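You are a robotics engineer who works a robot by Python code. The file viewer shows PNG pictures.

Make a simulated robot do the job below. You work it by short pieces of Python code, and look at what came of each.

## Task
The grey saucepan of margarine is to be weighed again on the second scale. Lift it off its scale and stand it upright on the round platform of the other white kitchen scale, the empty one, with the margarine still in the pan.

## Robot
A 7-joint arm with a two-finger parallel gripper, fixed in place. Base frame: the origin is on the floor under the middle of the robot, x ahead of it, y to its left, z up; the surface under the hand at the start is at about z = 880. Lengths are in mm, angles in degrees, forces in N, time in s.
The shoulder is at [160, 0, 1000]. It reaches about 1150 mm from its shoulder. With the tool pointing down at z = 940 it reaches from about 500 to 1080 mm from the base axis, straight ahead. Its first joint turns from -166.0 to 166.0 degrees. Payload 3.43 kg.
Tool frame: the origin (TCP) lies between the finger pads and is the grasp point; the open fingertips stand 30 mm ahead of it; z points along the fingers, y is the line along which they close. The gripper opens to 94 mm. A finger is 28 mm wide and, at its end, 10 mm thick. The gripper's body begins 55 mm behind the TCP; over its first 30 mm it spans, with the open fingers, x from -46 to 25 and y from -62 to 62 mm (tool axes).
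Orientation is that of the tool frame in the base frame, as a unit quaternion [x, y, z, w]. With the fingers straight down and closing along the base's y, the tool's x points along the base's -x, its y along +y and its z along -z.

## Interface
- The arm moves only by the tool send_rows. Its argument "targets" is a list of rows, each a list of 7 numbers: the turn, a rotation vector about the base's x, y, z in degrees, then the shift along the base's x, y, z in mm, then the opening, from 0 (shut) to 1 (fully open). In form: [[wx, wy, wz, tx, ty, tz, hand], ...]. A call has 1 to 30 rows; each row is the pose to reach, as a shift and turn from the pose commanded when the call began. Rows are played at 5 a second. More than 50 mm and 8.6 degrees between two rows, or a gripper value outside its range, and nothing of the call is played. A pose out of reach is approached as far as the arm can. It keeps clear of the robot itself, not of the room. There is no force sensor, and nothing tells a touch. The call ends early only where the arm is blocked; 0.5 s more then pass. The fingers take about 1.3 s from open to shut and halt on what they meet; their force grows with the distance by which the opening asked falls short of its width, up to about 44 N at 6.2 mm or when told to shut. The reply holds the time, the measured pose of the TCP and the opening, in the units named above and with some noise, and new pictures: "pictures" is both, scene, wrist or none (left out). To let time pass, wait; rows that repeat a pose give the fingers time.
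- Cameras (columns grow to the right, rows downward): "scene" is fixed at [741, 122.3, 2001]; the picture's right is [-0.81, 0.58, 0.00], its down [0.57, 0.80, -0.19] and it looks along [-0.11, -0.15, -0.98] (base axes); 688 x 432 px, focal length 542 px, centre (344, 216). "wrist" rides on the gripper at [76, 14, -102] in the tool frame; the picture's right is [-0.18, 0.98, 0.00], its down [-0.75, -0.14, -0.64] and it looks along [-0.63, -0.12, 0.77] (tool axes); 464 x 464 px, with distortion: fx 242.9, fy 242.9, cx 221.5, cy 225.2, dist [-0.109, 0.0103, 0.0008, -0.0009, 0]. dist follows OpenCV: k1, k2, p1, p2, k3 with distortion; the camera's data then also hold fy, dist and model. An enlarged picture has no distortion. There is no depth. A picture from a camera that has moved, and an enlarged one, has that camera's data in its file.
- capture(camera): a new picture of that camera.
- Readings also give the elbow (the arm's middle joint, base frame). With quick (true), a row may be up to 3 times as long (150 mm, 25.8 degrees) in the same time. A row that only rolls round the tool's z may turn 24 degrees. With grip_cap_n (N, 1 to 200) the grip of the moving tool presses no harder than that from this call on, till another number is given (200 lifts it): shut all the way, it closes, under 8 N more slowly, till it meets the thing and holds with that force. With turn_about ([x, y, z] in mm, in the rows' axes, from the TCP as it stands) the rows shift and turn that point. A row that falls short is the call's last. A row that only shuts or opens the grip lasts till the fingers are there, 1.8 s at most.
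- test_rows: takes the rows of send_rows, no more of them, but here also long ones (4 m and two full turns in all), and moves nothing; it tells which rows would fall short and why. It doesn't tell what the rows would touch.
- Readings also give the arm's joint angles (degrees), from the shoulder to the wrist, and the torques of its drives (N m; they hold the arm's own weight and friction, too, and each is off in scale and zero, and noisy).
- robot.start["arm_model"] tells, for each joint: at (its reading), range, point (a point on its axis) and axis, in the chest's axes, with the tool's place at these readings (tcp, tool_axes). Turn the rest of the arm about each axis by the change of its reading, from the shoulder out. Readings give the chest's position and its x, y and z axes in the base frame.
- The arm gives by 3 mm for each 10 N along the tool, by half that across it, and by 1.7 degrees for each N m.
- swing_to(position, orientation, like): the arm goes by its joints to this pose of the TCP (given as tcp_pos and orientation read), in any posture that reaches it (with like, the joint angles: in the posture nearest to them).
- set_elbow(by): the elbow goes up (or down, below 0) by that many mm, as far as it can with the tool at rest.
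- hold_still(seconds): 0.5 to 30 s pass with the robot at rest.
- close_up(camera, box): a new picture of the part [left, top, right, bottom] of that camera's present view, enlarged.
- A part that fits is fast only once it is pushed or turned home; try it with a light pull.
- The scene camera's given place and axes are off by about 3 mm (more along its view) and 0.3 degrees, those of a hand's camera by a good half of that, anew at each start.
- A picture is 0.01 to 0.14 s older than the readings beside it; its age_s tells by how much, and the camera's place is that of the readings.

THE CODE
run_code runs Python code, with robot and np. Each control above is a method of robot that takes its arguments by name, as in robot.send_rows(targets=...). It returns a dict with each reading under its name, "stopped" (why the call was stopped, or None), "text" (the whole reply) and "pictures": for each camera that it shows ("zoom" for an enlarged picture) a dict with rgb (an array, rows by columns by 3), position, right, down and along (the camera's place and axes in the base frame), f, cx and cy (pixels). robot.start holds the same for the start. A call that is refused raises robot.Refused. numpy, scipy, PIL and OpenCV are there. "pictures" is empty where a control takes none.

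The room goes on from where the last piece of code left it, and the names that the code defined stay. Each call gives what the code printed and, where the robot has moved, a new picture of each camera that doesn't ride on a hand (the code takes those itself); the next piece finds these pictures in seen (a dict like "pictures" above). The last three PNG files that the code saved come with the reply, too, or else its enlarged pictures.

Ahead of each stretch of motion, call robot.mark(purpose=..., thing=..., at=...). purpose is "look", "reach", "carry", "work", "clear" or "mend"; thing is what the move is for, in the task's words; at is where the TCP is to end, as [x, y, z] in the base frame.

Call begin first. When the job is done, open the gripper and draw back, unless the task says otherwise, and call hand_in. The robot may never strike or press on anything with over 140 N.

Request:
begin()

```text
The code runs in /workdir/runs/start0.
clock: 0.0
tcp_pos: [469.3, 461.6, 1226.5]
orientation: [0.0, 1.0, 0.0, 0.0]
finger_gap: 94.0
joint angles: [-56.1, 8.3, 0.0, 94.1, 0.0, 77.6, 56.2]
joint torques: [0.25, -19.36, 0.35, -11.7, -0.04, -0.31, -0.07]
elbow: [222.7, 93.4, 1487.6]
chest position: [160.8, -0.9, 999.5]
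chest axes: [[1.0, 0.0004, -0.0004], [-0.0004, 1.0, -0.0001], [0.0004, 0.0001, 1.0]]
at 0 s; pictures: scene
```

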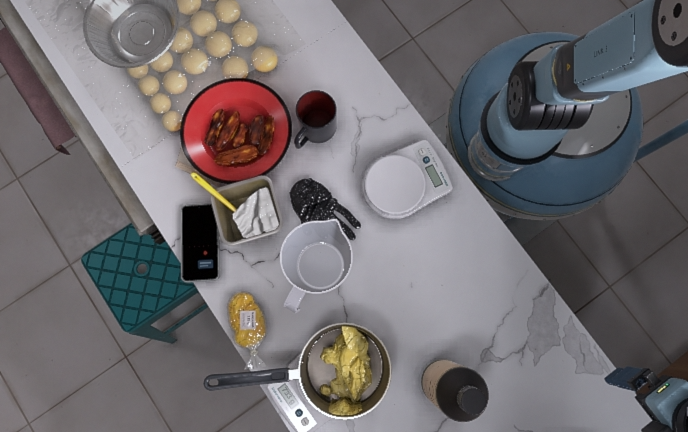

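```python
import pprint
s=robot.start
print({k:v for k,v in s.items() if k not in('pictures',)})
for k,p in s['pictures'].items():
    print(k,{a:b for a,b in p.items() if a!='rgb'})
from PIL import Image
r=robot.capture(camera='wrist')
print({a:b for a,b in r['pictures']['wrist'].items() if a!='rgb'})
Image.fromarray(r['pictures']['wrist']['rgb']).resize((928,928),Image.LANCZOS).save('w0.png')
z1=robot.close_up(camera='scene',box=[190,290,410,432])
Image.fromarray(z1['pictures']['zoom']['rgb']).save('z1.png')
print({a:b for a,b in z1['pictures']['zoom'].items() if a!='rgb'},z1['pictures']['zoom']['rgb'].shape)
z2=robot.close_up(camera='scene',box=[340,120,480,240])
Image.fromarray(z2['pictures']['zoom']['rgb']).save('z2.png')
print({a:b for a,b in z2['pictures']['zoom'].items() if a!='rgb'},z2['pictures']['zoom']['rgb'].shape)
```

```text
{'stopped': None, 'text': 'clock: 0.0\ntcp_pos: [469.3, 461.6, 1226.5]\norientation: [0.0, 1.0, 0.0, 0.0]\nfinger_gap: 94.0\njoint angles: [-56.1, 8.3, 0.0, 94.1, 0.0, 77.6, 56.2]\njoint torques: [0.25, -19.36, 0.35, -11.7, -0.04, -0.31, -0.07]\nelbow: [222.7, 93.4, 1487.6]\nchest position: [160.8, -0.9, 999.5]\nchest axes: [[1.0, 0.0004, -0.0004], [-0.0004, 1.0, -0.0001], [0.0004, 0.0001, 1.0]]', 'clock': 0.0, 'tcp_pos': [469.3, 461.6, 1226.5], 'orientation': [0.0, 1.0, 0.0, 0.0], 'finger_gap': 94.0, 'joint angles': [-56.1, 8.3, 0.0, 94.1, 0.0, 77.6, 56.2], 'joint torques': [0.25, -19.36, 0.35, -11.7, -0.04, -0.31, -0.07], 'elbow': [222.7, 93.4, 1487.6], 'chest position': [160.8, -0.9, 999.5], 'chest axes': [[1.0, 0.0004, -0.0004], [-0.0004, 1.0, -0.0001], [0.0004, 0.0001, 1.0]], 'arm_model': {'at': [-56.15, 8.32, 0.03, 94.09, -0.04, 77.57, 56.17], 'range': [[-164.0, 164.0], [-84.0, 118.0], [-147.0, 147.0], [2.0, 147.0], [-164.0, 164.0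], [-115.0, 115.0], [-172.0, 172.0]], 'point': [[-0.4, 0.0, -158.5], [-0.4, -0.1, 1.5], [11.5, 17.9, 149.4], [63.1, 95.0, 488.3], [145.1, 217.4, 499.8], [308.4, 461.2, 435.4], [308.5, 461.2, 365.4]], 'axis': [[0.0004, 0.0001, -1.0], [-0.8305, 0.557, -0.0003], [0.0802, 0.1201, 0.9895], [-0.8308, 0.5566, -0.0003], [0.5437, 0.8114, -0.2146], [-0.8309, 0.5565, -0.0009], [0.0011, 0.0, -1.0]], 'slides': [False, False, False, False, False, False, False], 'tcp': [308.6, 461.2, 230.4], 'tool_axes': [[-1.0, -0.0004, -0.0011], [-0.0004, 1.0, 0.0], [0.0011, 0.0, -1.0]]}}
scene {'position': array([ 741. ,  122.3, 2001. ]), 'right': array([-0.8149,  0.5796,  0.    ]), 'down': array([ 0.5693,  0.8004, -0.1876]), 'along': array([-0.1087, -0.1529, -0.9822]), 'f': 542.1, 'cx': 344.0, 'cy': 216.0, 'age_s': 0.097}
wrist {'position': array([ 394.2,  474.9, 1329.2]), 'right': array([1.839e-01, 9.829e-01, 9.000e-04]), 'down': array([ 0.7539, -0.1416,  0.6416]), 'along': array([ 0.6308, -0.1173, -0.767 ]), 'f': 242.9, 'cx': 221.5, 'cy': 225.2, 'fy': 242.9, 'dist': array([-0.109 ,  0.0103,  0.0008, -0.0009,  0.    ]), 'model': 'radial', 'age_s': 0.051}
{'position': array([ 394.2,  474.9, 1329.2]), 'right': array([1.839e-01, 9.829e-01, 9.000e-04]), 'down': array([ 0.7539, -0.1416,  0.6416]), 'along': array([ 0.6308, -0.1173, -0.767 ]), 'f': 242.9, 'cx': 221.5, 'cy': 225.2, 'fy': 242.9, 'dist': array([-0.109 ,  0.0103,  0.0008, -0.0009,  0.    ]), 'model': 'radial', 'age_s': 0.051}
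{'position': array([ 741. ,  122.3, 2001. ]), 'right': array([-0.8149,  0.5796,  0.    ]), 'down': array([ 0.5693,  0.8004, -0.1876]), 'along': array([-0.1087, -0.1529, -0.9822]), 'f': 1649.3, 'cx': 477.9, 'cy': -225.1, 'age_s': 0.097} (432, 688, 3)
{'position': array([ 741. ,  122.3, 2001. ]), 'right': array([-0.8149,  0.5796,  0.    ]), 'down': array([ 0.5693,  0.8004, -0.1876]), 'along': array([-0.1087, -0.1529, -0.9822]), 'f': 1951.6, 'cx': 106.4, 'cy': 345.6, 'age_s': 0.097} (432, 688, 3)
at 0 s; pictures: w0.png, z1.png, z2.png
```

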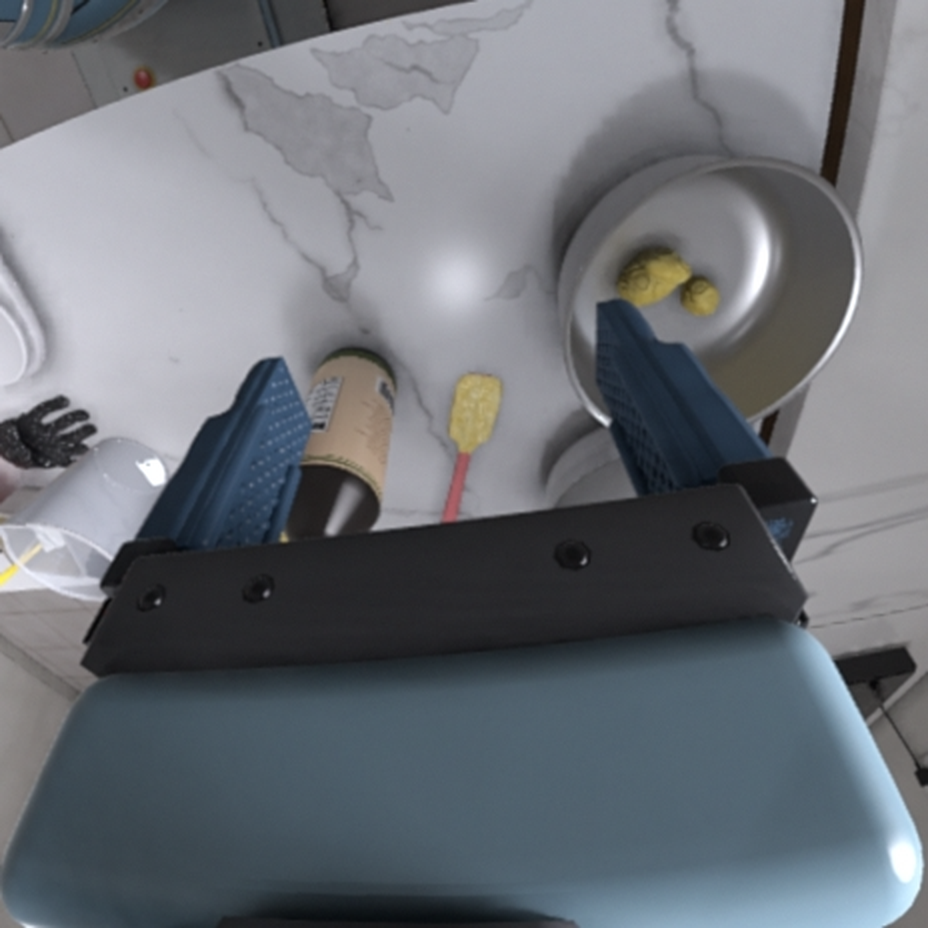

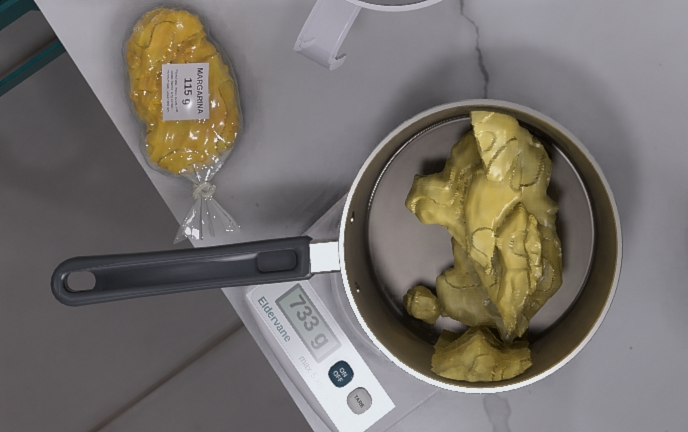

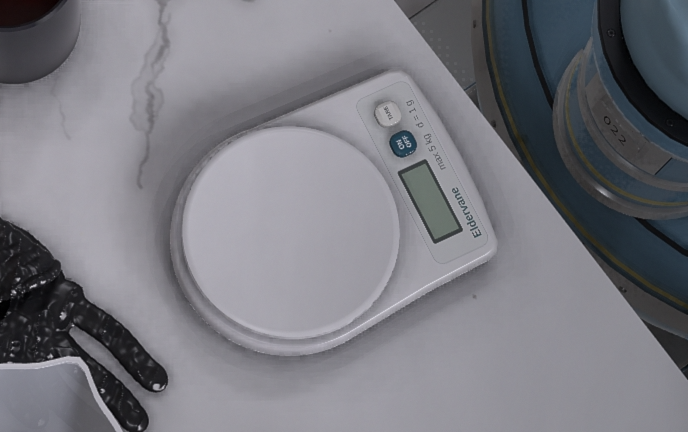

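```python
import cv2
from scipy.spatial.transform import Rotation as R
def ray(p,u,v):
    if 'dist' in p and p.get('dist') is not None:
        K=np.array([[p['f'],0,p['cx']],[0,p.get('fy',p['f']),p['cy']],[0,0,1]])
        x,y=cv2.undistortPointsIter(np.array([[[u,v]]],float),K,np.array(p['dist']),None,None,(3,100,1e-9))[0,0]
    else:
        x,y=(u-p['cx'])/p['f'],(v-p['cy'])/p['f']
    d=x*np.array(p['right'])+y*np.array(p['down'])+np.array(p['along'])
    return np.array(p['position'],float),d/np.linalg.norm(d)
def onz(p,u,v,z):
    o,d=ray(p,u,v); return o+d*(z-o[2])/d[2]
def proj(p,X):
    X=np.atleast_2d(X).astype(float)-p['position']
    c=np.stack([X@p['right'],X@p['down'],X@p['along']],1)
    x=c[:,0]/c[:,2];y=c[:,1]/c[:,2]
    if 'dist' in p and p.get('dist') is not None:
        k1,k2,p1,p2,k3=p['dist'];r2=x*x+y*y;k=1+k1*r2+k2*r2**2+k3*r2**3
        x,y=x*k+2*p1*x*y+p2*(r2+2*x*x),y*k+p1*(r2+2*y*y)+2*p2*x*y
    return np.stack([x*p['f']+p['cx'],y*p.get('fy',p['f'])+p['cy']],1)
def tri(*rs):
    A=np.zeros((3,3));b=np.zeros(3)
    for o,d in rs:
        M=np.eye(3)-np.outer(d,d);A+=M;b+=M@o
    X=np.linalg.solve(A,b)
    return X,[round(float(np.linalg.norm(np.cross(X-o,d))),1) for o,d in rs]
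np.set_printoptions(precision=1,suppress=True)
S=s['pictures']['scene'];W0=r['pictures']['wrist'];Z1=z1['pictures']['zoom'];Z2=z2['pictures']['zoom']
for z in (980,1000,1020):
    print(z,'pan l,r,t,b',[onz(Z1,*q,z) for q in [(340,245),(622,245),(481,100),(481,392)]])
    print('handle',[onz(Z1,*q,z) for q in [(52,283),(80,281),(280,260),(310,258),(340,257)]])
for z in (900,915,930):
    print(z,'platform',[onz(Z2,*q,z) for q in [(182,233),(399,233),(291,126),(291,339),(291,233)]])
for n,q in dict(bottle=(472,402),bottlebase=(440,380),jug=(316,257),glove=(320,203),mug=(316,108),tub=(247,209),plate=(236,130)).items():
    print(n,onz(S,*q,880),onz(S,*q,1000),onz(S,*q,1100))
for i,b in enumerate([[195,345,310,417],[280,312,410,425],[400,340,510,432]]):
    z=robot.close_up(camera='scene',box=b);Image.fromarray(z['pictures']['zoom']['rgb']).resize((1376,864),Image.LANCZOS).save(f'a{i}.png')
    globals()[f'A{i}']=z['pictures']['zoom']
```

```text
980 pan l,r,t,b [array([861. , 148.7, 980. ]), array([723.6, 246.4, 980. ]), array([743. , 128.3, 980. ]), array([840.7, 265.6, 980. ])]
handle [array([1013.1,   67.3,  980. ]), array([998.9,  76. , 980. ]), array([895.1, 135.1, 980. ]), array([879.8, 144.5, 980. ]), array([864.9, 154.4, 980. ])]
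1000 pan l,r,t,b [array([ 858.6,  148.2, 1000. ]), array([ 724.,  244., 1000.]), array([ 742.9,  128.2, 1000. ]), array([ 838.8,  262.8, 1000. ])]
handle [array([1007.7,   68.4, 1000. ]), array([ 993.8,   76.9, 1000. ]), array([ 892. ,  134.8, 1000. ]), array([ 877.1,  144.1, 1000. ]), array([ 862.5,  153.8, 1000. ])]
1020 pan l,r,t,b [array([ 856.3,  147.7, 1020. ]), array([ 724.3,  241.5, 1020. ]), array([ 742.9,  128. , 1020. ]), array([ 836.8,  259.9, 1020. ])]
handle [array([1002.4,   69.5, 1020. ]), array([ 988.8,   77.8, 1020. ]), array([ 889. ,  134.6, 1020. ]), array([ 874.4,  143.6, 1020. ]), array([ 860. ,  153.1, 1020. ])]
900 platform [array([544.8, -77.9, 900. ]), array([442.1,  -4.9, 900. ]), array([454.8, -93.2, 900. ]), array([530.5,   9.3, 900. ]), array([493.2, -41.2, 900. ])]
915 platform [array([547.5, -75.2, 915. ]), array([446.2,  -3.1, 915. ]), array([458.7, -90.3, 915. ]), array([533.3,  10.8, 915. ]), array([496.6, -39. , 915. ])]
930 platform [array([550.1, -72.4, 930. ]), array([450.2,  -1.4, 930. ]), array([462.6, -87.4, 930. ]), array([536.2,  12.3, 930. ]), array([500. , -36.8, 930. ])]
bottle [627.7 399.3 880. ] [ 639.8  369.6 1000. ] [ 649.9  344.9 1100. ]
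bottlebase [653.8 329.3 880. ] [ 663.2  307.2 1000. ] [ 670.9  288.7 1100. ]
jug [714.5 -15.3 880. ] [ 717.3   -0.6 1000. ] [ 719.7   11.7 1100. ]
glove [ 642.1 -104.4  880. ] [ 652.7  -80.2 1000. ] [ 661.5  -59.9 1100. ]
mug [ 527.4 -283.8  880. ] [ 550.3 -240.3 1000. ] [ 569.3 -204.1 1100. ]
tub [ 775.1 -183.1  880. ] [ 771.4 -150.4 1000. ] [ 768.4 -123.2 1100. ]
plate [ 697.8 -343.   880. ] [ 702.5 -293.2 1000. ] [ 706.3 -251.7 1100. ]
at 0 s; pictures: a0.png, a1.png, a2.png
```

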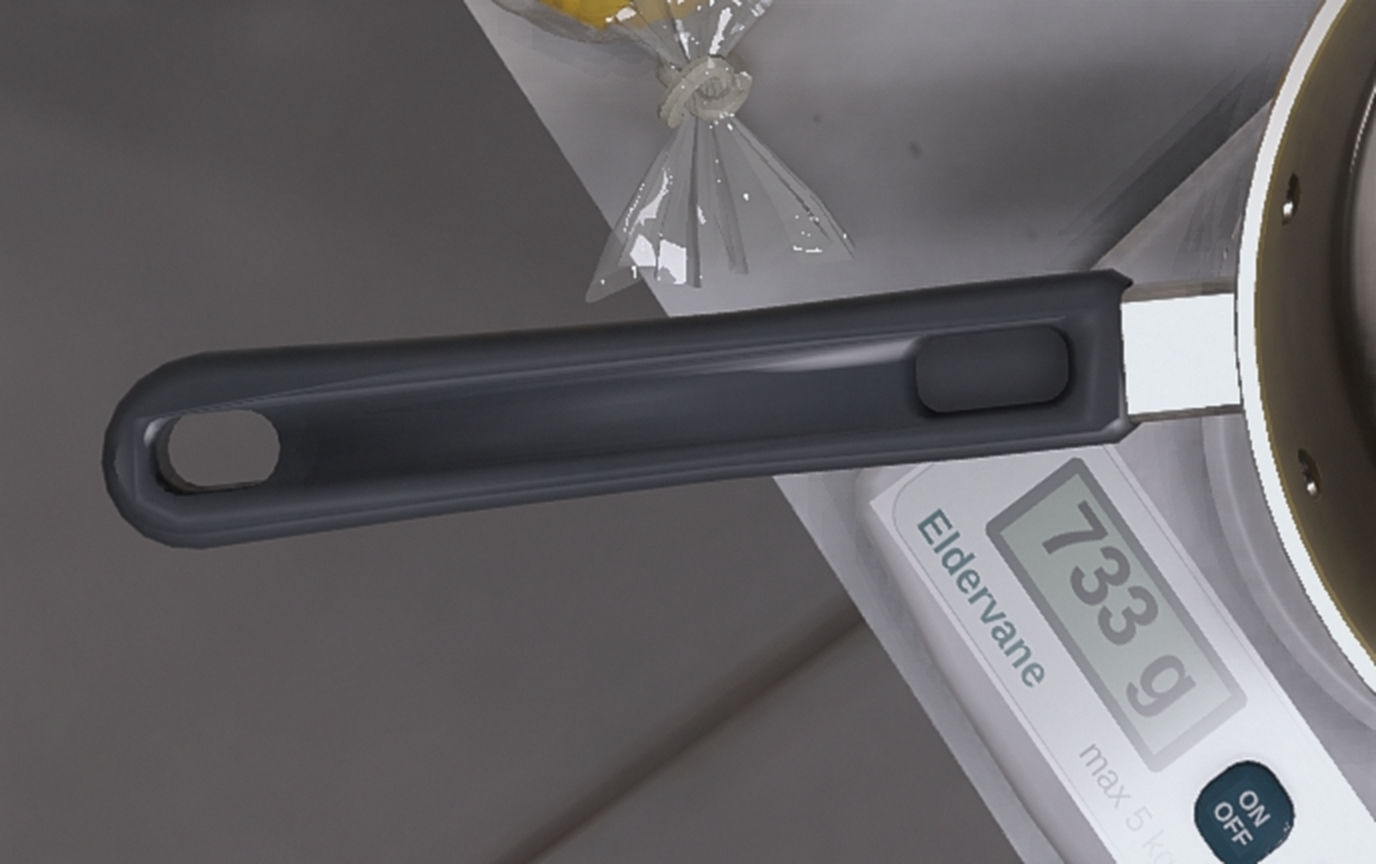

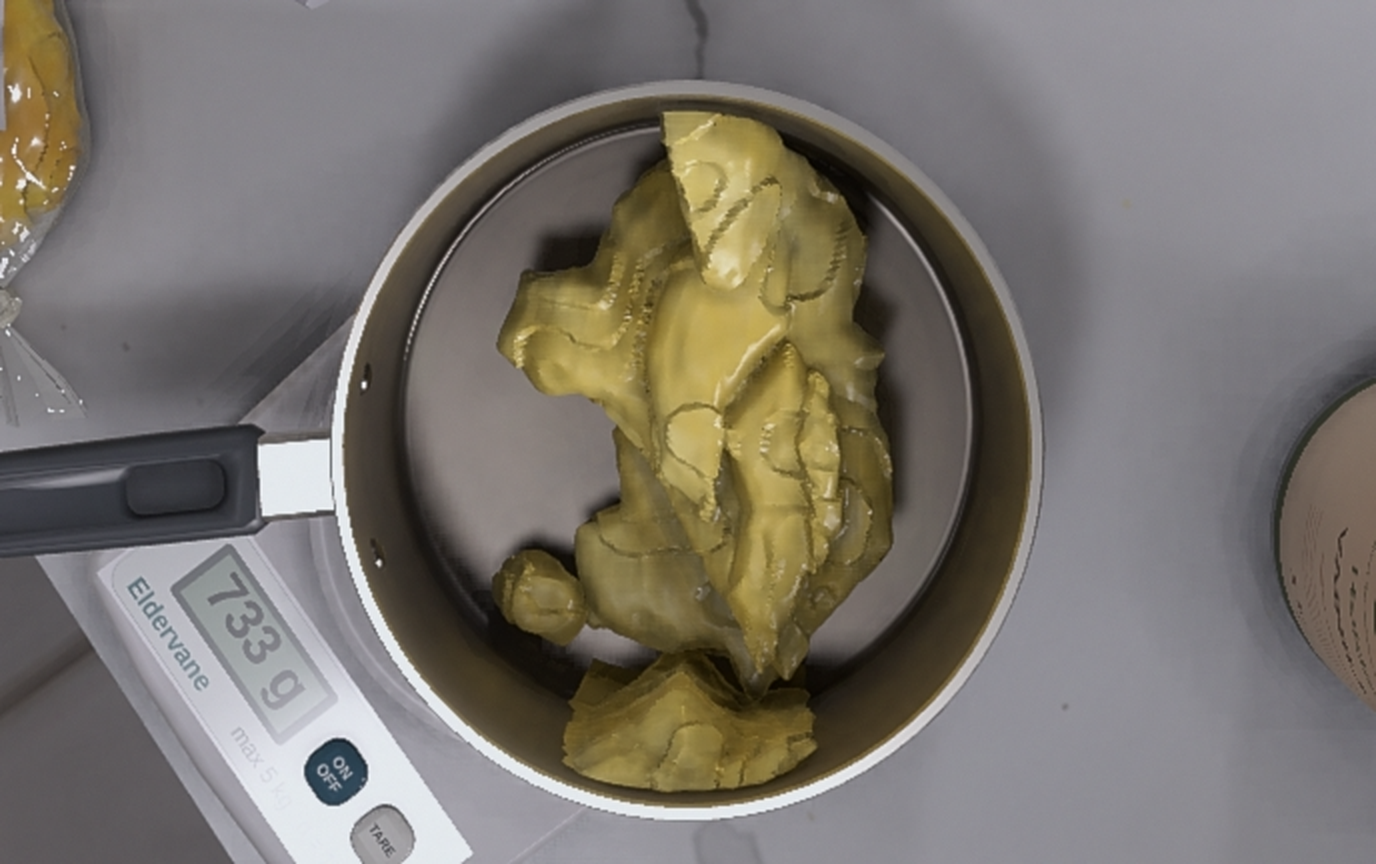

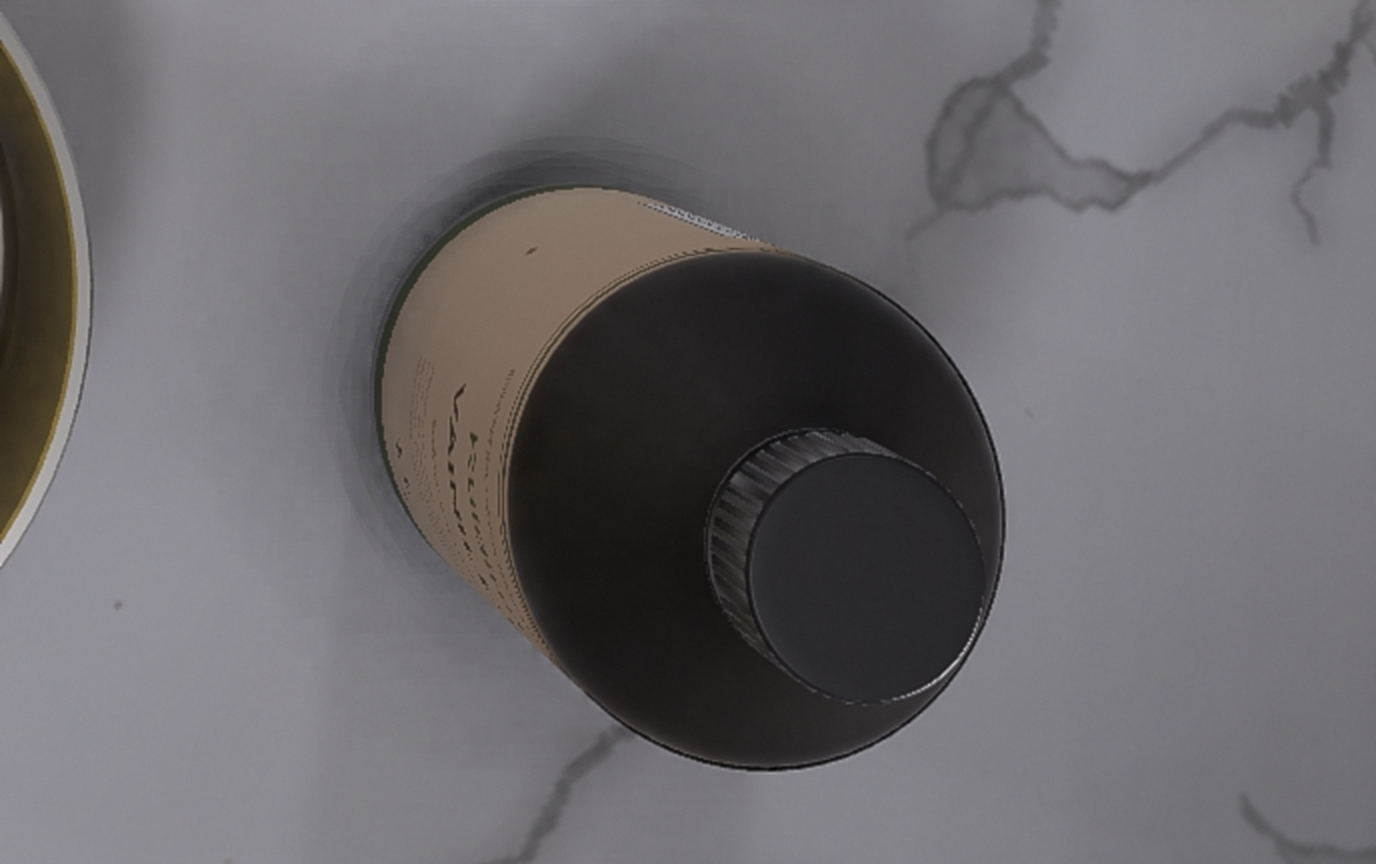

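```python
def zoom(cam,box,name=None,k=2):
    z=robot.close_up(camera=cam,box=box)['pictures']['zoom']
    if name:
        h,w=z['rgb'].shape[:2]
        Image.fromarray(z['rgb']).resize((w*k,h*k),Image.LANCZOS).save(name)
    return z
B0=zoom('wrist',[0,100,110,210],'b0.png')
B1=zoom('wrist',[0,190,120,310],'b1.png')
B2=zoom('scene',[260,190,380,320],'b2.png')
np.set_printoptions(precision=3,suppress=True)
for b in (B0,B1,B2): print({a:c for a,c in b.items() if a!='rgb'})
```

```text
{'position': array([ 394.2,  474.9, 1329.2]), 'right': array([0.184, 0.983, 0.001]), 'down': array([ 0.754, -0.142,  0.642]), 'along': array([ 0.631, -0.117, -0.767]), 'f': 791.8, 'cx': 835.7, 'cy': 494.4, 'age_s': 0.051}
{'position': array([ 394.2,  474.9, 1329.2]), 'right': array([0.184, 0.983, 0.001]), 'down': array([ 0.754, -0.142,  0.642]), 'along': array([ 0.631, -0.117, -0.767]), 'f': 769.9, 'cx': 791.8, 'cy': 143.1, 'age_s': 0.051}
{'position': array([ 741. ,  122.3, 2001. ]), 'right': array([-0.815,  0.58 ,  0.   ]), 'down': array([ 0.569,  0.8  , -0.188]), 'along': array([-0.109, -0.153, -0.982]), 'f': 1801.5, 'cx': 423.8, 'cy': 86.4, 'age_s': 0.097}
at 0 s; pictures: b0.png, b1.png, b2.png
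```

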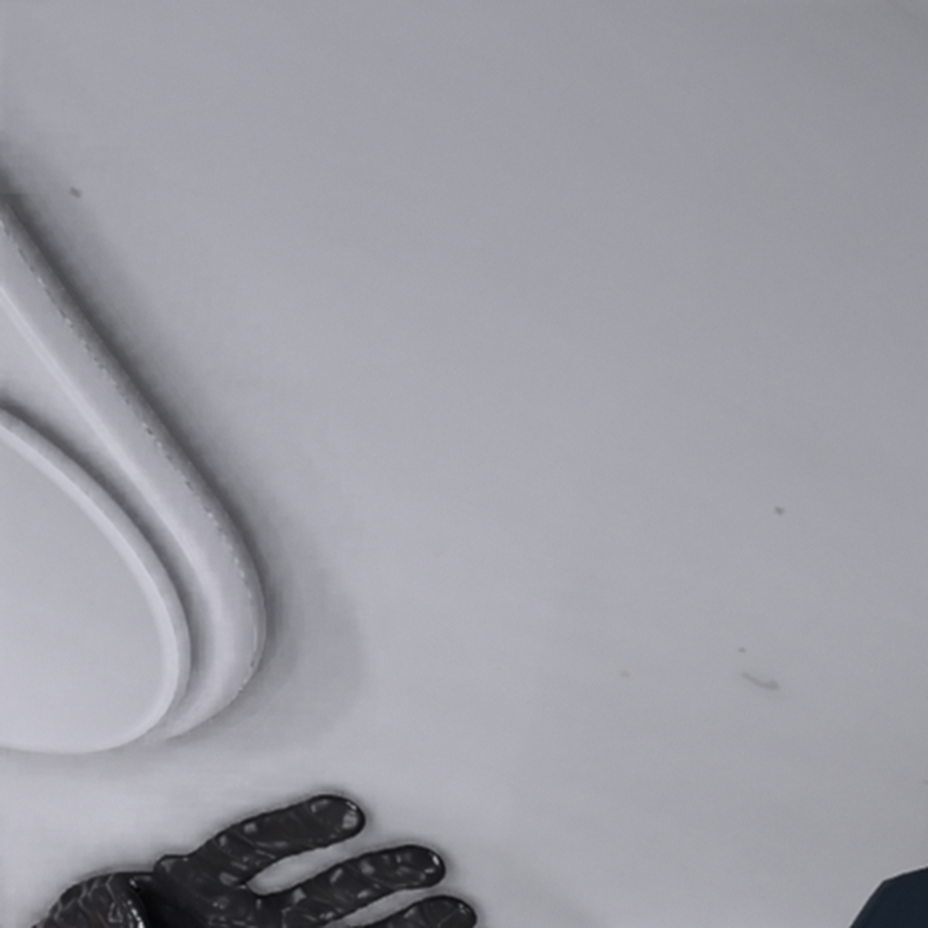

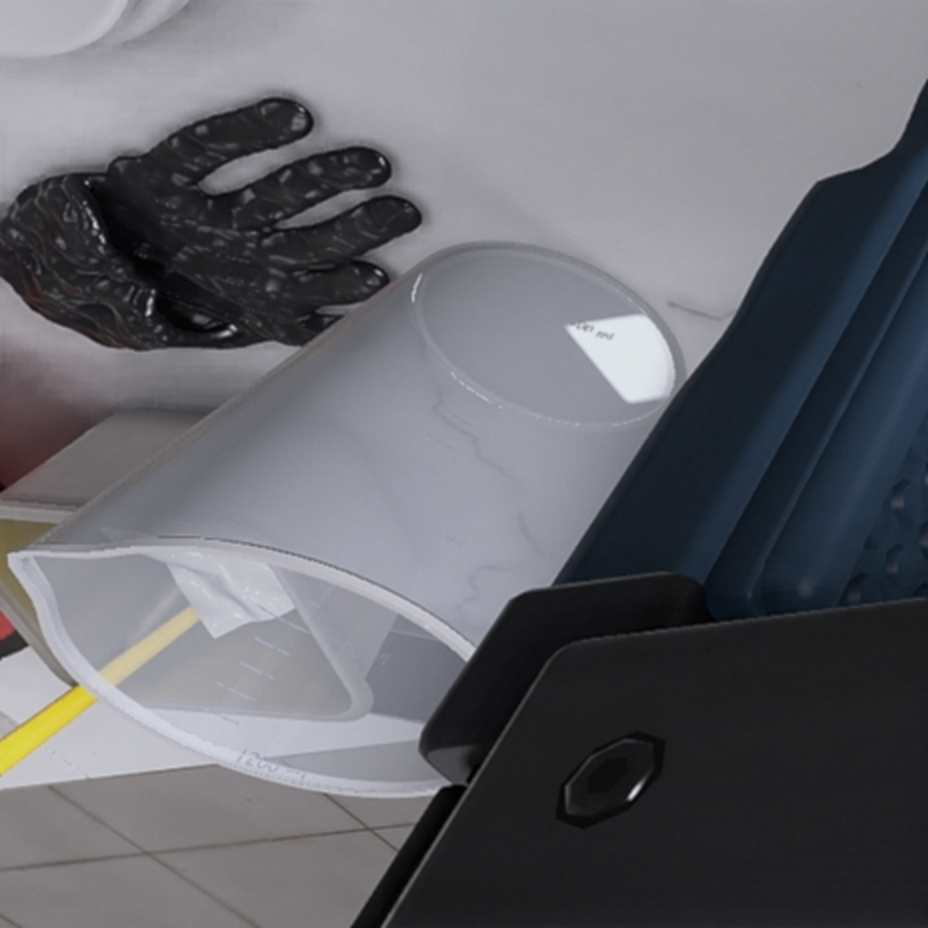

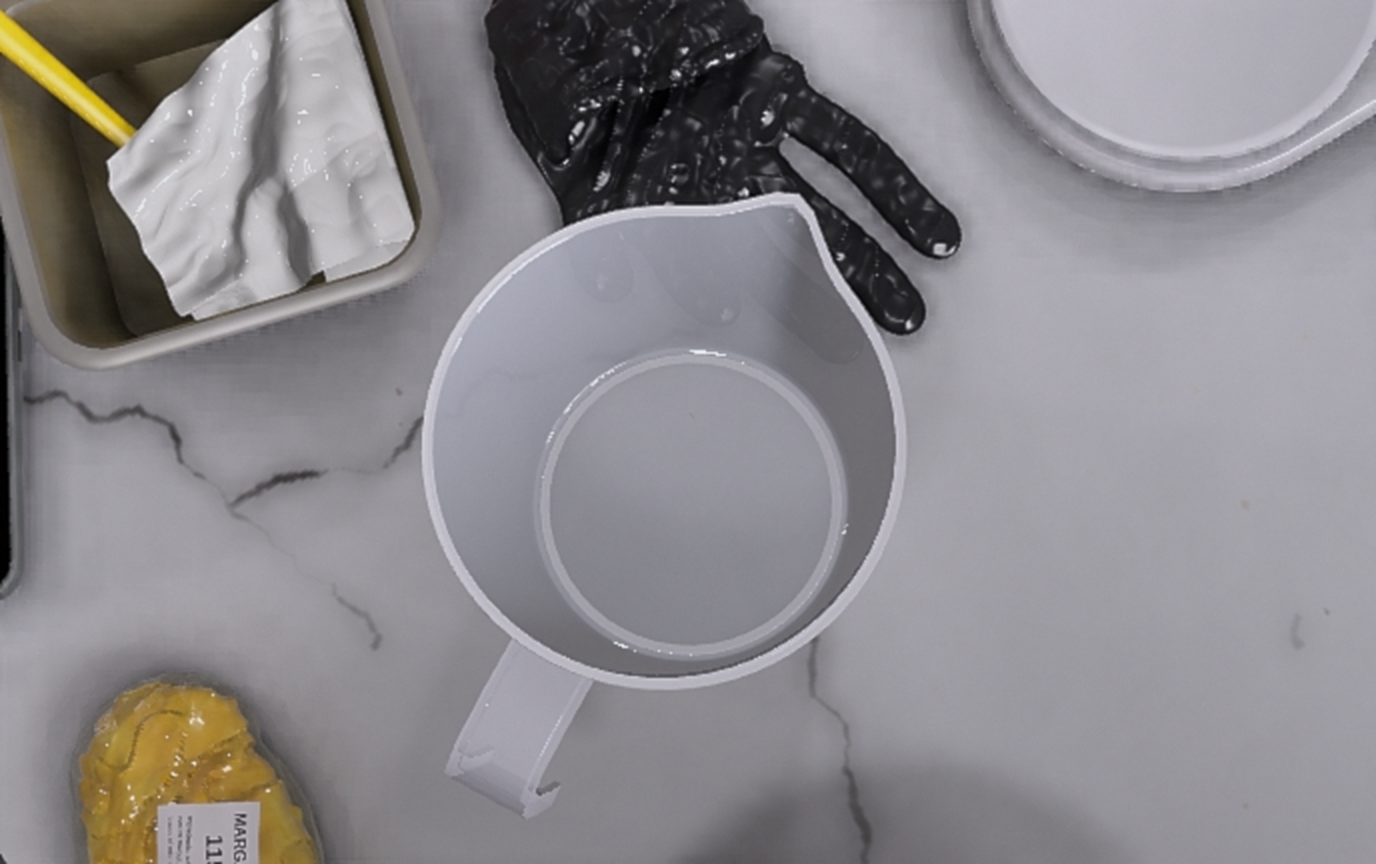

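```python
np.set_printoptions(precision=1,suppress=True)
def r2(p,U,V,k=2): return ray(p,(U+.5)/k-.5,(V+.5)/k-.5)
def o2(p,U,V,z,k=2): return onz(p,(U+.5)/k-.5,(V+.5)/k-.5,z)
print('spout',tri(r2(B2,800,197),r2(B1,10,555)))
print('speck',tri(r2(B2,1327,611),r2(B0,742,650)))
print('speck2',tri(ray(Z2,474,297),r2(B0,75,192)))
print('speck3',tri(r2(B2,1245,505),r2(B0,625,674)),tri(r2(B2,1297,645),r2(B0,776,686)))
print('vein',tri(r2(A2,1312,240),r2(W0,381,228)))
def circfit(P):
    P=np.array(P)[:,:2];A=np.c_[2*P,np.ones(len(P))];c=np.linalg.lstsq(A,(P**2).sum(1),rcond=None)[0]
    rr=np.sqrt(c[2]+c[0]**2+c[1]**2);return c[:2],round(rr,1),round(np.std(np.linalg.norm(P-c[:2],axis=1)),2)
jr=[(423,440),(470,300),(600,213),(906,440),(860,590),(670,689),(520,640),(450,555)]
jw=[(250,540),(350,567),(440,620),(400,797),(300,785),(200,750),(100,700),(60,660)]
for z in (1020,1030,1040,1050,1060):
    print(z,circfit([o2(B2,*q,z) for q in jr]),[round(float(np.linalg.norm(o2(B1,*q,z)[:2]-circfit([o2(B2,*q,z) for q in jr])[0]))) for q in jw])
print('jug handle',[o2(B2,*q,1030) for q in [(445,772),(530,817),(558,790)]])
C0=zoom('scene',[355,145,435,225],'c0.png')
```

```text
spout (array([ 648.2,  -30.1, 1039.8]), [1.0, 1.0])
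speck (array([574.9, 145.4, 879.1]), [1.3, 1.3])
speck2 (array([422.6,  48.7, 880. ]), [1.5, 1.5])
speck3 (array([575.9, 104.3, 879. ]), [1.4, 1.4]) (array([588.7, 148.5, 878.3]), [1.2, 1.2])
vein (array([502.1, 400.4, 877.1]), [2.4, 2.4])
1020 (array([716.6,   1.6]), np.float64(66.4), np.float64(0.4)) [45, 42, 41, 98, 103, 101, 101, 95]
1030 (array([716.8,   2.8]), np.float64(65.7), np.float64(0.4)) [59, 58, 55, 80, 82, 81, 82, 79]
1040 (array([717. ,   4.1]), np.float64(65.0), np.float64(0.39)) [73, 74, 70, 63, 62, 60, 65, 65]
1050 (array([717.3,   5.3]), np.float64(64.3), np.float64(0.39)) [88, 90, 86, 49, 42, 40, 50, 56]
1060 (array([717.5,   6.5]), np.float64(63.6), np.float64(0.39)) [104, 107, 101, 42, 24, 20, 40, 53]
jug handle [array([ 814.8,   41.1, 1030. ]), array([ 803.1,   63.9, 1030. ]), array([ 793. ,   62.4, 1030. ])]
at 0 s; pictures: c0.png
```

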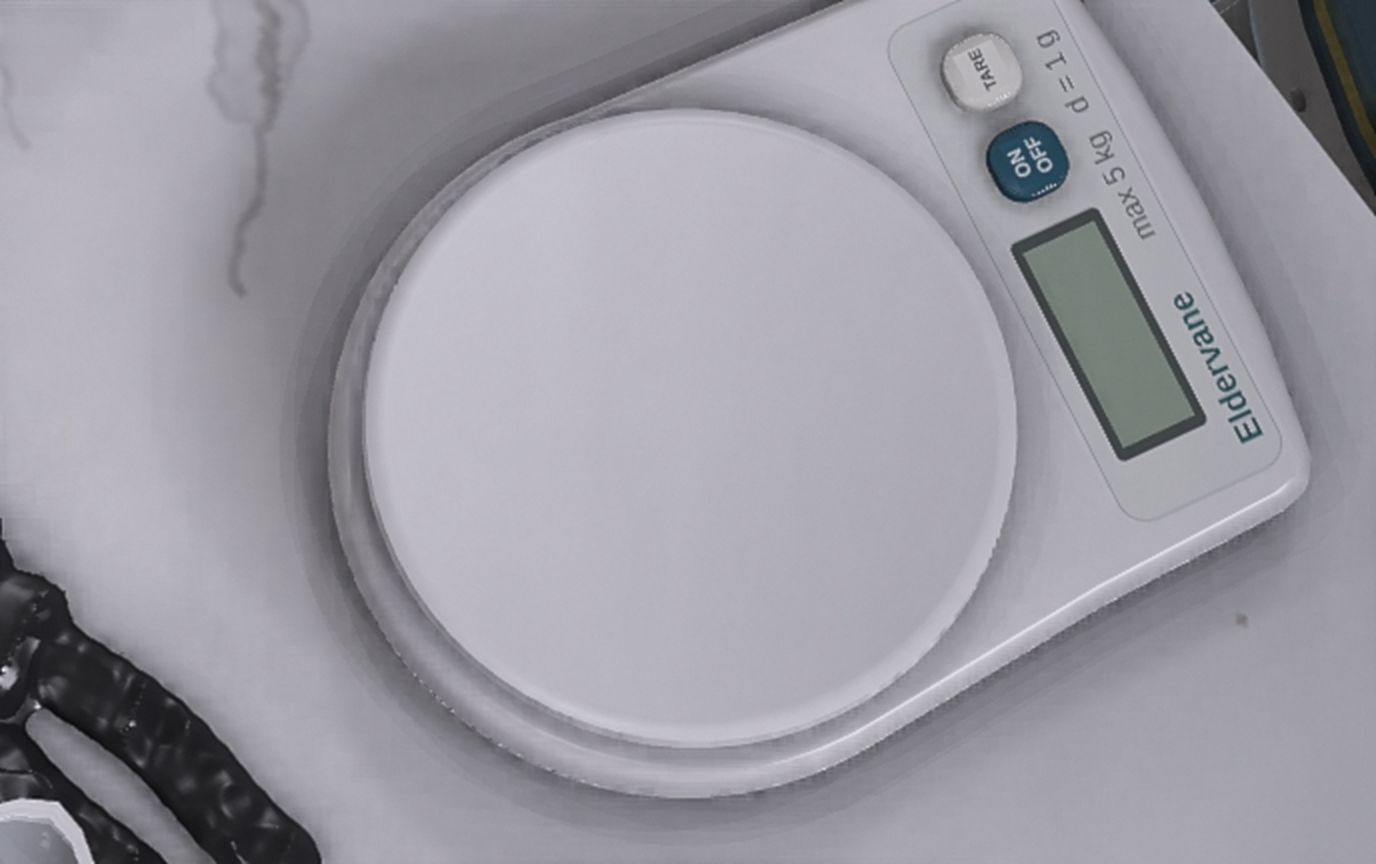

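```python
ps=[(365,420),(420,252),(540,142),(680,109),(850,152),(970,265),(1017,425),(960,612),(840,712),(690,747),(520,700),(410,590)]
pw_outer=[(0,407),(75,460),(140,535),(182,620),(188,665),(165,720)]
pw_top=[(0,425),(70,478),(130,555),(163,630),(165,680),(130,737),(70,752),(10,746)]
for z in (900,905,910,915,920,925):
    c=circfit([o2(C0,*q,z) for q in ps])
    print(z,c,np.array([np.linalg.norm(o2(B0,*q,z)[:2]-c[0]) for q in pw_outer]),np.array([np.linalg.norm(o2(B0,*q,z)[:2]-c[0]) for q in pw_top]))
# bottle
base=[(375,385),(400,290),(480,212),(580,184),(395,480)]
print('bottle base',circfit([o2(A2,*q,885) for q in base]))
for z in (1080,1100,1120): print(z,o2(A2,868,578,z))
rim=[(331,460),(360,305),(470,158),(690,80),(900,160),(1010,300),(1044,460),(990,640),(860,775),(690,820),(510,770),(380,630)]
for z in (990,1000,1010): print(z,circfit([o2(A1,*q,z) for q in rim]))
# gripper body in the tool frame
Rt=R.from_quat(s['orientation']).as_matrix();T=np.array(s['tcp_pos'])
for q in [(85,660),(805,600),(3,890),(922,865),(125,560),(740,485)]:
    o,d=r2(W0,*q);o=Rt.T@(o-T);d=Rt.T@d
    print(q,[o+d*(x-o[0])/d[0] for x in (25,35)])
def yawq(y): return (R.from_euler('z',y,degrees=True)*R.from_quat([0,1,0,0]))
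for P,y in [((770,276,985),15),((511,43,985),-10),((490,44,985),5),((470,40,985),15),((414,-39,985),15)]:
    print(P,robot.test_rows(targets=[[0,0,y,*(np.array(P)-T),0.3]])['text'])
D0=zoom('scene',[580,330,688,432],'d0.png')
```

```text
900 (array([492.8, -42. ]), np.float64(63.4), np.float64(0.36)) [54.6 55.1 54.3 55.9 58.4 63.2] [48.9 48.8 47.8 50.9 55.4 65.  70.7 73.6]
905 (array([493.9, -41.3]), np.float64(63.1), np.float64(0.36)) [59.6 60.2 58.6 58.3 59.3 61.7] [54.  53.9 51.8 52.8 55.3 62.1 66.  68. ]
910 (array([495. , -40.5]), np.float64(62.8), np.float64(0.36)) [64.7 65.2 63.  61.2 60.8 60.6] [59.1 58.9 56.1 55.2 55.8 59.6 61.7 62.5]
915 (array([496.2, -39.8]), np.float64(62.5), np.float64(0.36)) [69.7 70.3 67.6 64.3 62.7 60.2] [64.2 64.1 60.5 58.1 56.9 57.6 57.7 57.2]
920 (array([497.3, -39. ]), np.float64(62.2), np.float64(0.36)) [74.8 75.4 72.3 67.8 65.  60.3] [69.4 69.2 65.1 61.3 58.6 56.3 54.1 52.3]
925 (array([498.4, -38.3]), np.float64(62.0), np.float64(0.36)) [79.8 80.4 77.  71.5 67.8 61. ] [74.5 74.3 69.7 64.8 60.8 55.6 51.1 47.7]
bottle base (array([651. , 335.9]), np.float64(43.3), np.float64(0.27))
1080 [ 644.6  351.2 1080. ]
1100 [ 646.7  346.2 1100. ]
1120 [ 648.8  341.3 1120. ]
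990 (array([791.7, 196. ]), np.float64(83.7), np.float64(0.42))
1000 (array([791.2, 195.3]), np.float64(82.9), np.float64(0.42))
1010 (array([790.7, 194.5]), np.float64(82.1), np.float64(0.41))
(85, 660) [array([ 25. , -45.1, -74.8]), array([ 35. , -33.5, -80.3])]
(805, 600) [array([ 25. ,  43.9, -75.8]), array([ 35. ,  37.8, -81.2])]
(3, 890) [array([  25. ,  -41.7, -101.3]), array([  35. ,  -30.7, -101.6])]
(922, 865) [array([  25. ,   42.4, -100.9]), array([  35. ,   36.6, -101.3])]
(125, 560) [array([ 25. , -47.8, -57.5]), array([ 35. , -35.6, -66.5])]
(740, 485) [array([ 25. ,  44.5, -57.8]), array([ 35. ,  38.3, -66.8])]
(770, 276, 985) every row is in reach
(511, 43, 985) every row is in reach
(490, 44, 985) every row is in reach
(470, 40, 985) every row is in reach
(414, -39, 985) would fall short: row 1 (row 1: joint 4 at its end (1 is at the shoulder); short by 95.0 mm and 2.0 degrees; no clear posture reaches the last pose from here; it does with the tool turned by [-4.0, 14.0, 0.0] degrees about the base axes)
at 0 s; pictures: scene, d0.png
```

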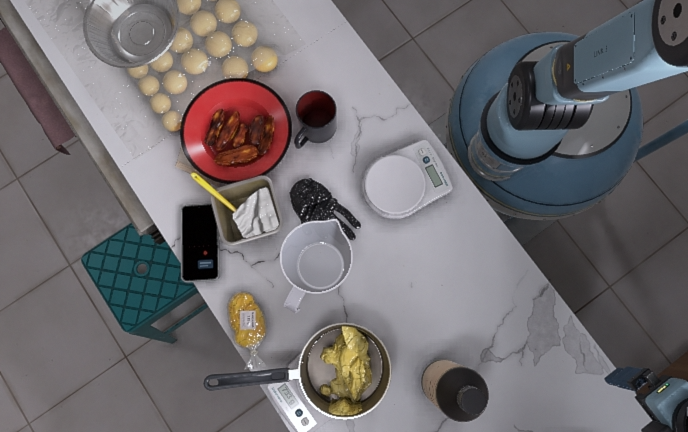

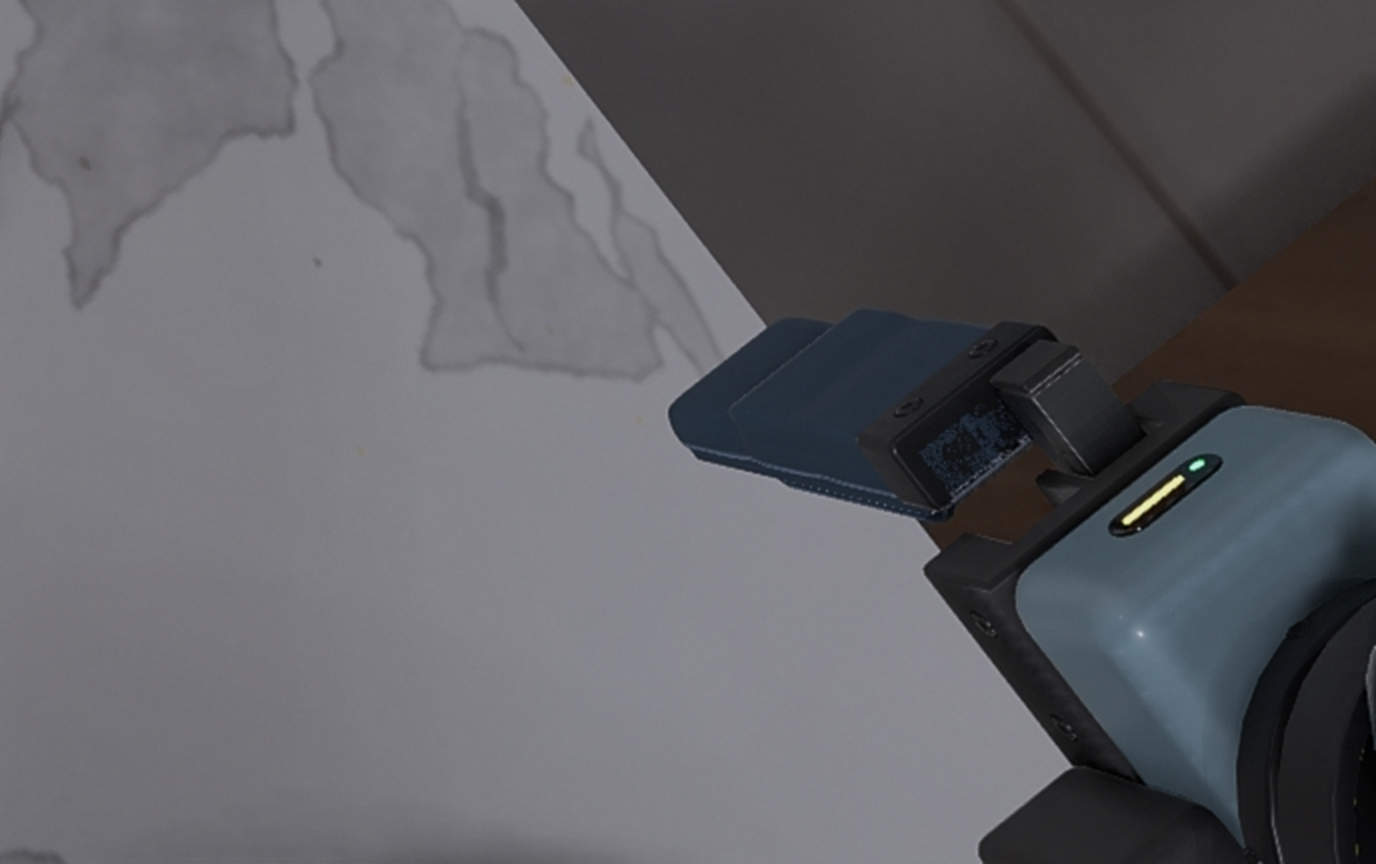

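```python
from scipy.interpolate import CubicSpline, PchipInterpolator
cmdP=np.array(s['tcp_pos'],float);cmdR=R.from_quat(s['orientation']);cmdH=1.0
def plan(wps,n,ease=True):
    """wps: list of (P,Rot,hand); smooth path from the commanded pose"""
    Ps=np.array([cmdP]+[w[0] for w in wps],float)
    Ws=np.array([np.zeros(3)]+[(w[1]*cmdR.inv()).as_rotvec(degrees=True) for w in wps])
    Hs=np.array([cmdH]+[w[2] for w in wps])
    d=np.r_[0,np.cumsum(np.maximum(np.linalg.norm(np.diff(Ps,axis=0),axis=1),1e-3)+2*np.linalg.norm(np.diff(Ws,axis=0),axis=1))];d/=d[-1]
    f=PchipInterpolator(d,np.c_[Ws,Ps-cmdP,Hs])
    t=np.arange(1,n+1)/n
    if ease: t=0.25*t+0.75*(1-np.cos(np.pi*t))/2
    rows=f(t);rows[:,6]=np.clip(rows[:,6],0,1)
    return rows
def go(rows,**kw):
    global cmdP,cmdR,cmdH,last
    last=robot.send_rows(targets=np.asarray(rows).tolist(),**kw)
    e=np.asarray(rows)[-1]
    cmdP=cmdP+e[3:6];cmdR=R.from_rotvec(e[:3],degrees=True)*cmdR;cmdH=e[6]
    print(last['text']);print('cmd',cmdP,'stopped',last['stopped'])
    return last
g=108
pc=np.array([791.2,195.3])
G=pc+81*np.array([np.cos(np.radians(g)),np.sin(np.radians(g))])
print(G)
H=32/94
rows=plan([([665,338,1212],yawq(12),0.55),([*G,1120],yawq(g-90),H)],13)
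print(np.c_[rows[:,:3],rows[:,3:6]+cmdP,rows[:,6]*94])
print(robot.test_rows(targets=rows.tolist())['text'])
```

```text
[766.2 272.3]
[[   0.     0.     0.7  480.   454.9 1226.5   91.6]
 [   0.     0.     1.8  498.1  443.6 1226.2   87.5]
 [   0.     0.     3.3  522.3  428.4 1225.6   82.1]
 [   0.     0.     5.1  551.3  410.2 1224.2   75.8]
 [   0.     0.     7.   583.4  390.  1221.9   68.8]
 [   0.     0.     9.1  616.5  368.9 1218.6   61.7]
 [   0.     0.    11.   649.1  348.2 1214.4   54.9]
 [   0.     0.    12.9  679.6  328.6 1207.7   48.7]
 [   0.     0.    14.5  706.5  311.3 1190.1   43.4]
 [   0.     0.    15.8  729.   296.6 1167.4   39. ]
 [   0.     0.    16.9  746.6  285.2 1146.    35.6]
 [   0.     0.    17.6  759.   277.  1129.6   33.3]
 [   0.     0.    18.   766.2  272.3 1120.    32. ]]
every row is in reach
at 0 s; pictures: scene
```

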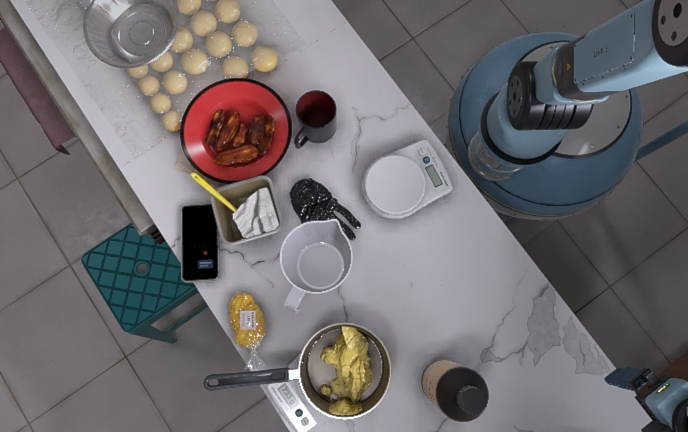

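```python
robot.mark(purpose='reach',thing='grey saucepan of margarine',at=[766,272,985])
m=go(rows,pictures='wrist')
W1=m['pictures']['wrist']
Image.fromarray(W1['rgb']).resize((928,928),Image.LANCZOS).save('w1.png')
E0=zoom('wrist',[20,40,260,280],'e0.png')
```

```text
clock: 3.6
tcp_pos: [765.6, 272.7, 1122.1]
orientation: [-0.154, 0.988, -0.002, 0.0]
finger_gap: 32.3
joint angles: [-29.5, 23.2, -7.1, 87.2, 2.7, 69.8, 4.2]
joint torques: [0.43, -26.98, -0.47, -11.1, -0.13, -0.29, -0.05]
elbow: [365.3, 112.3, 1440.6]
joints allow a turn about the tool's z of: [210.0, -190.0]
chest position: [161.0, -0.9, 999.4]
chest axes: [[1.0, 0.0003, -0.0006], [-0.0003, 1.0, 0.0], [0.0006, 0.0, 1.0]]
cmd [ 766.2  272.3 1120. ] stopped None
at 4 s; pictures: scene, w1.png, e0.png
```

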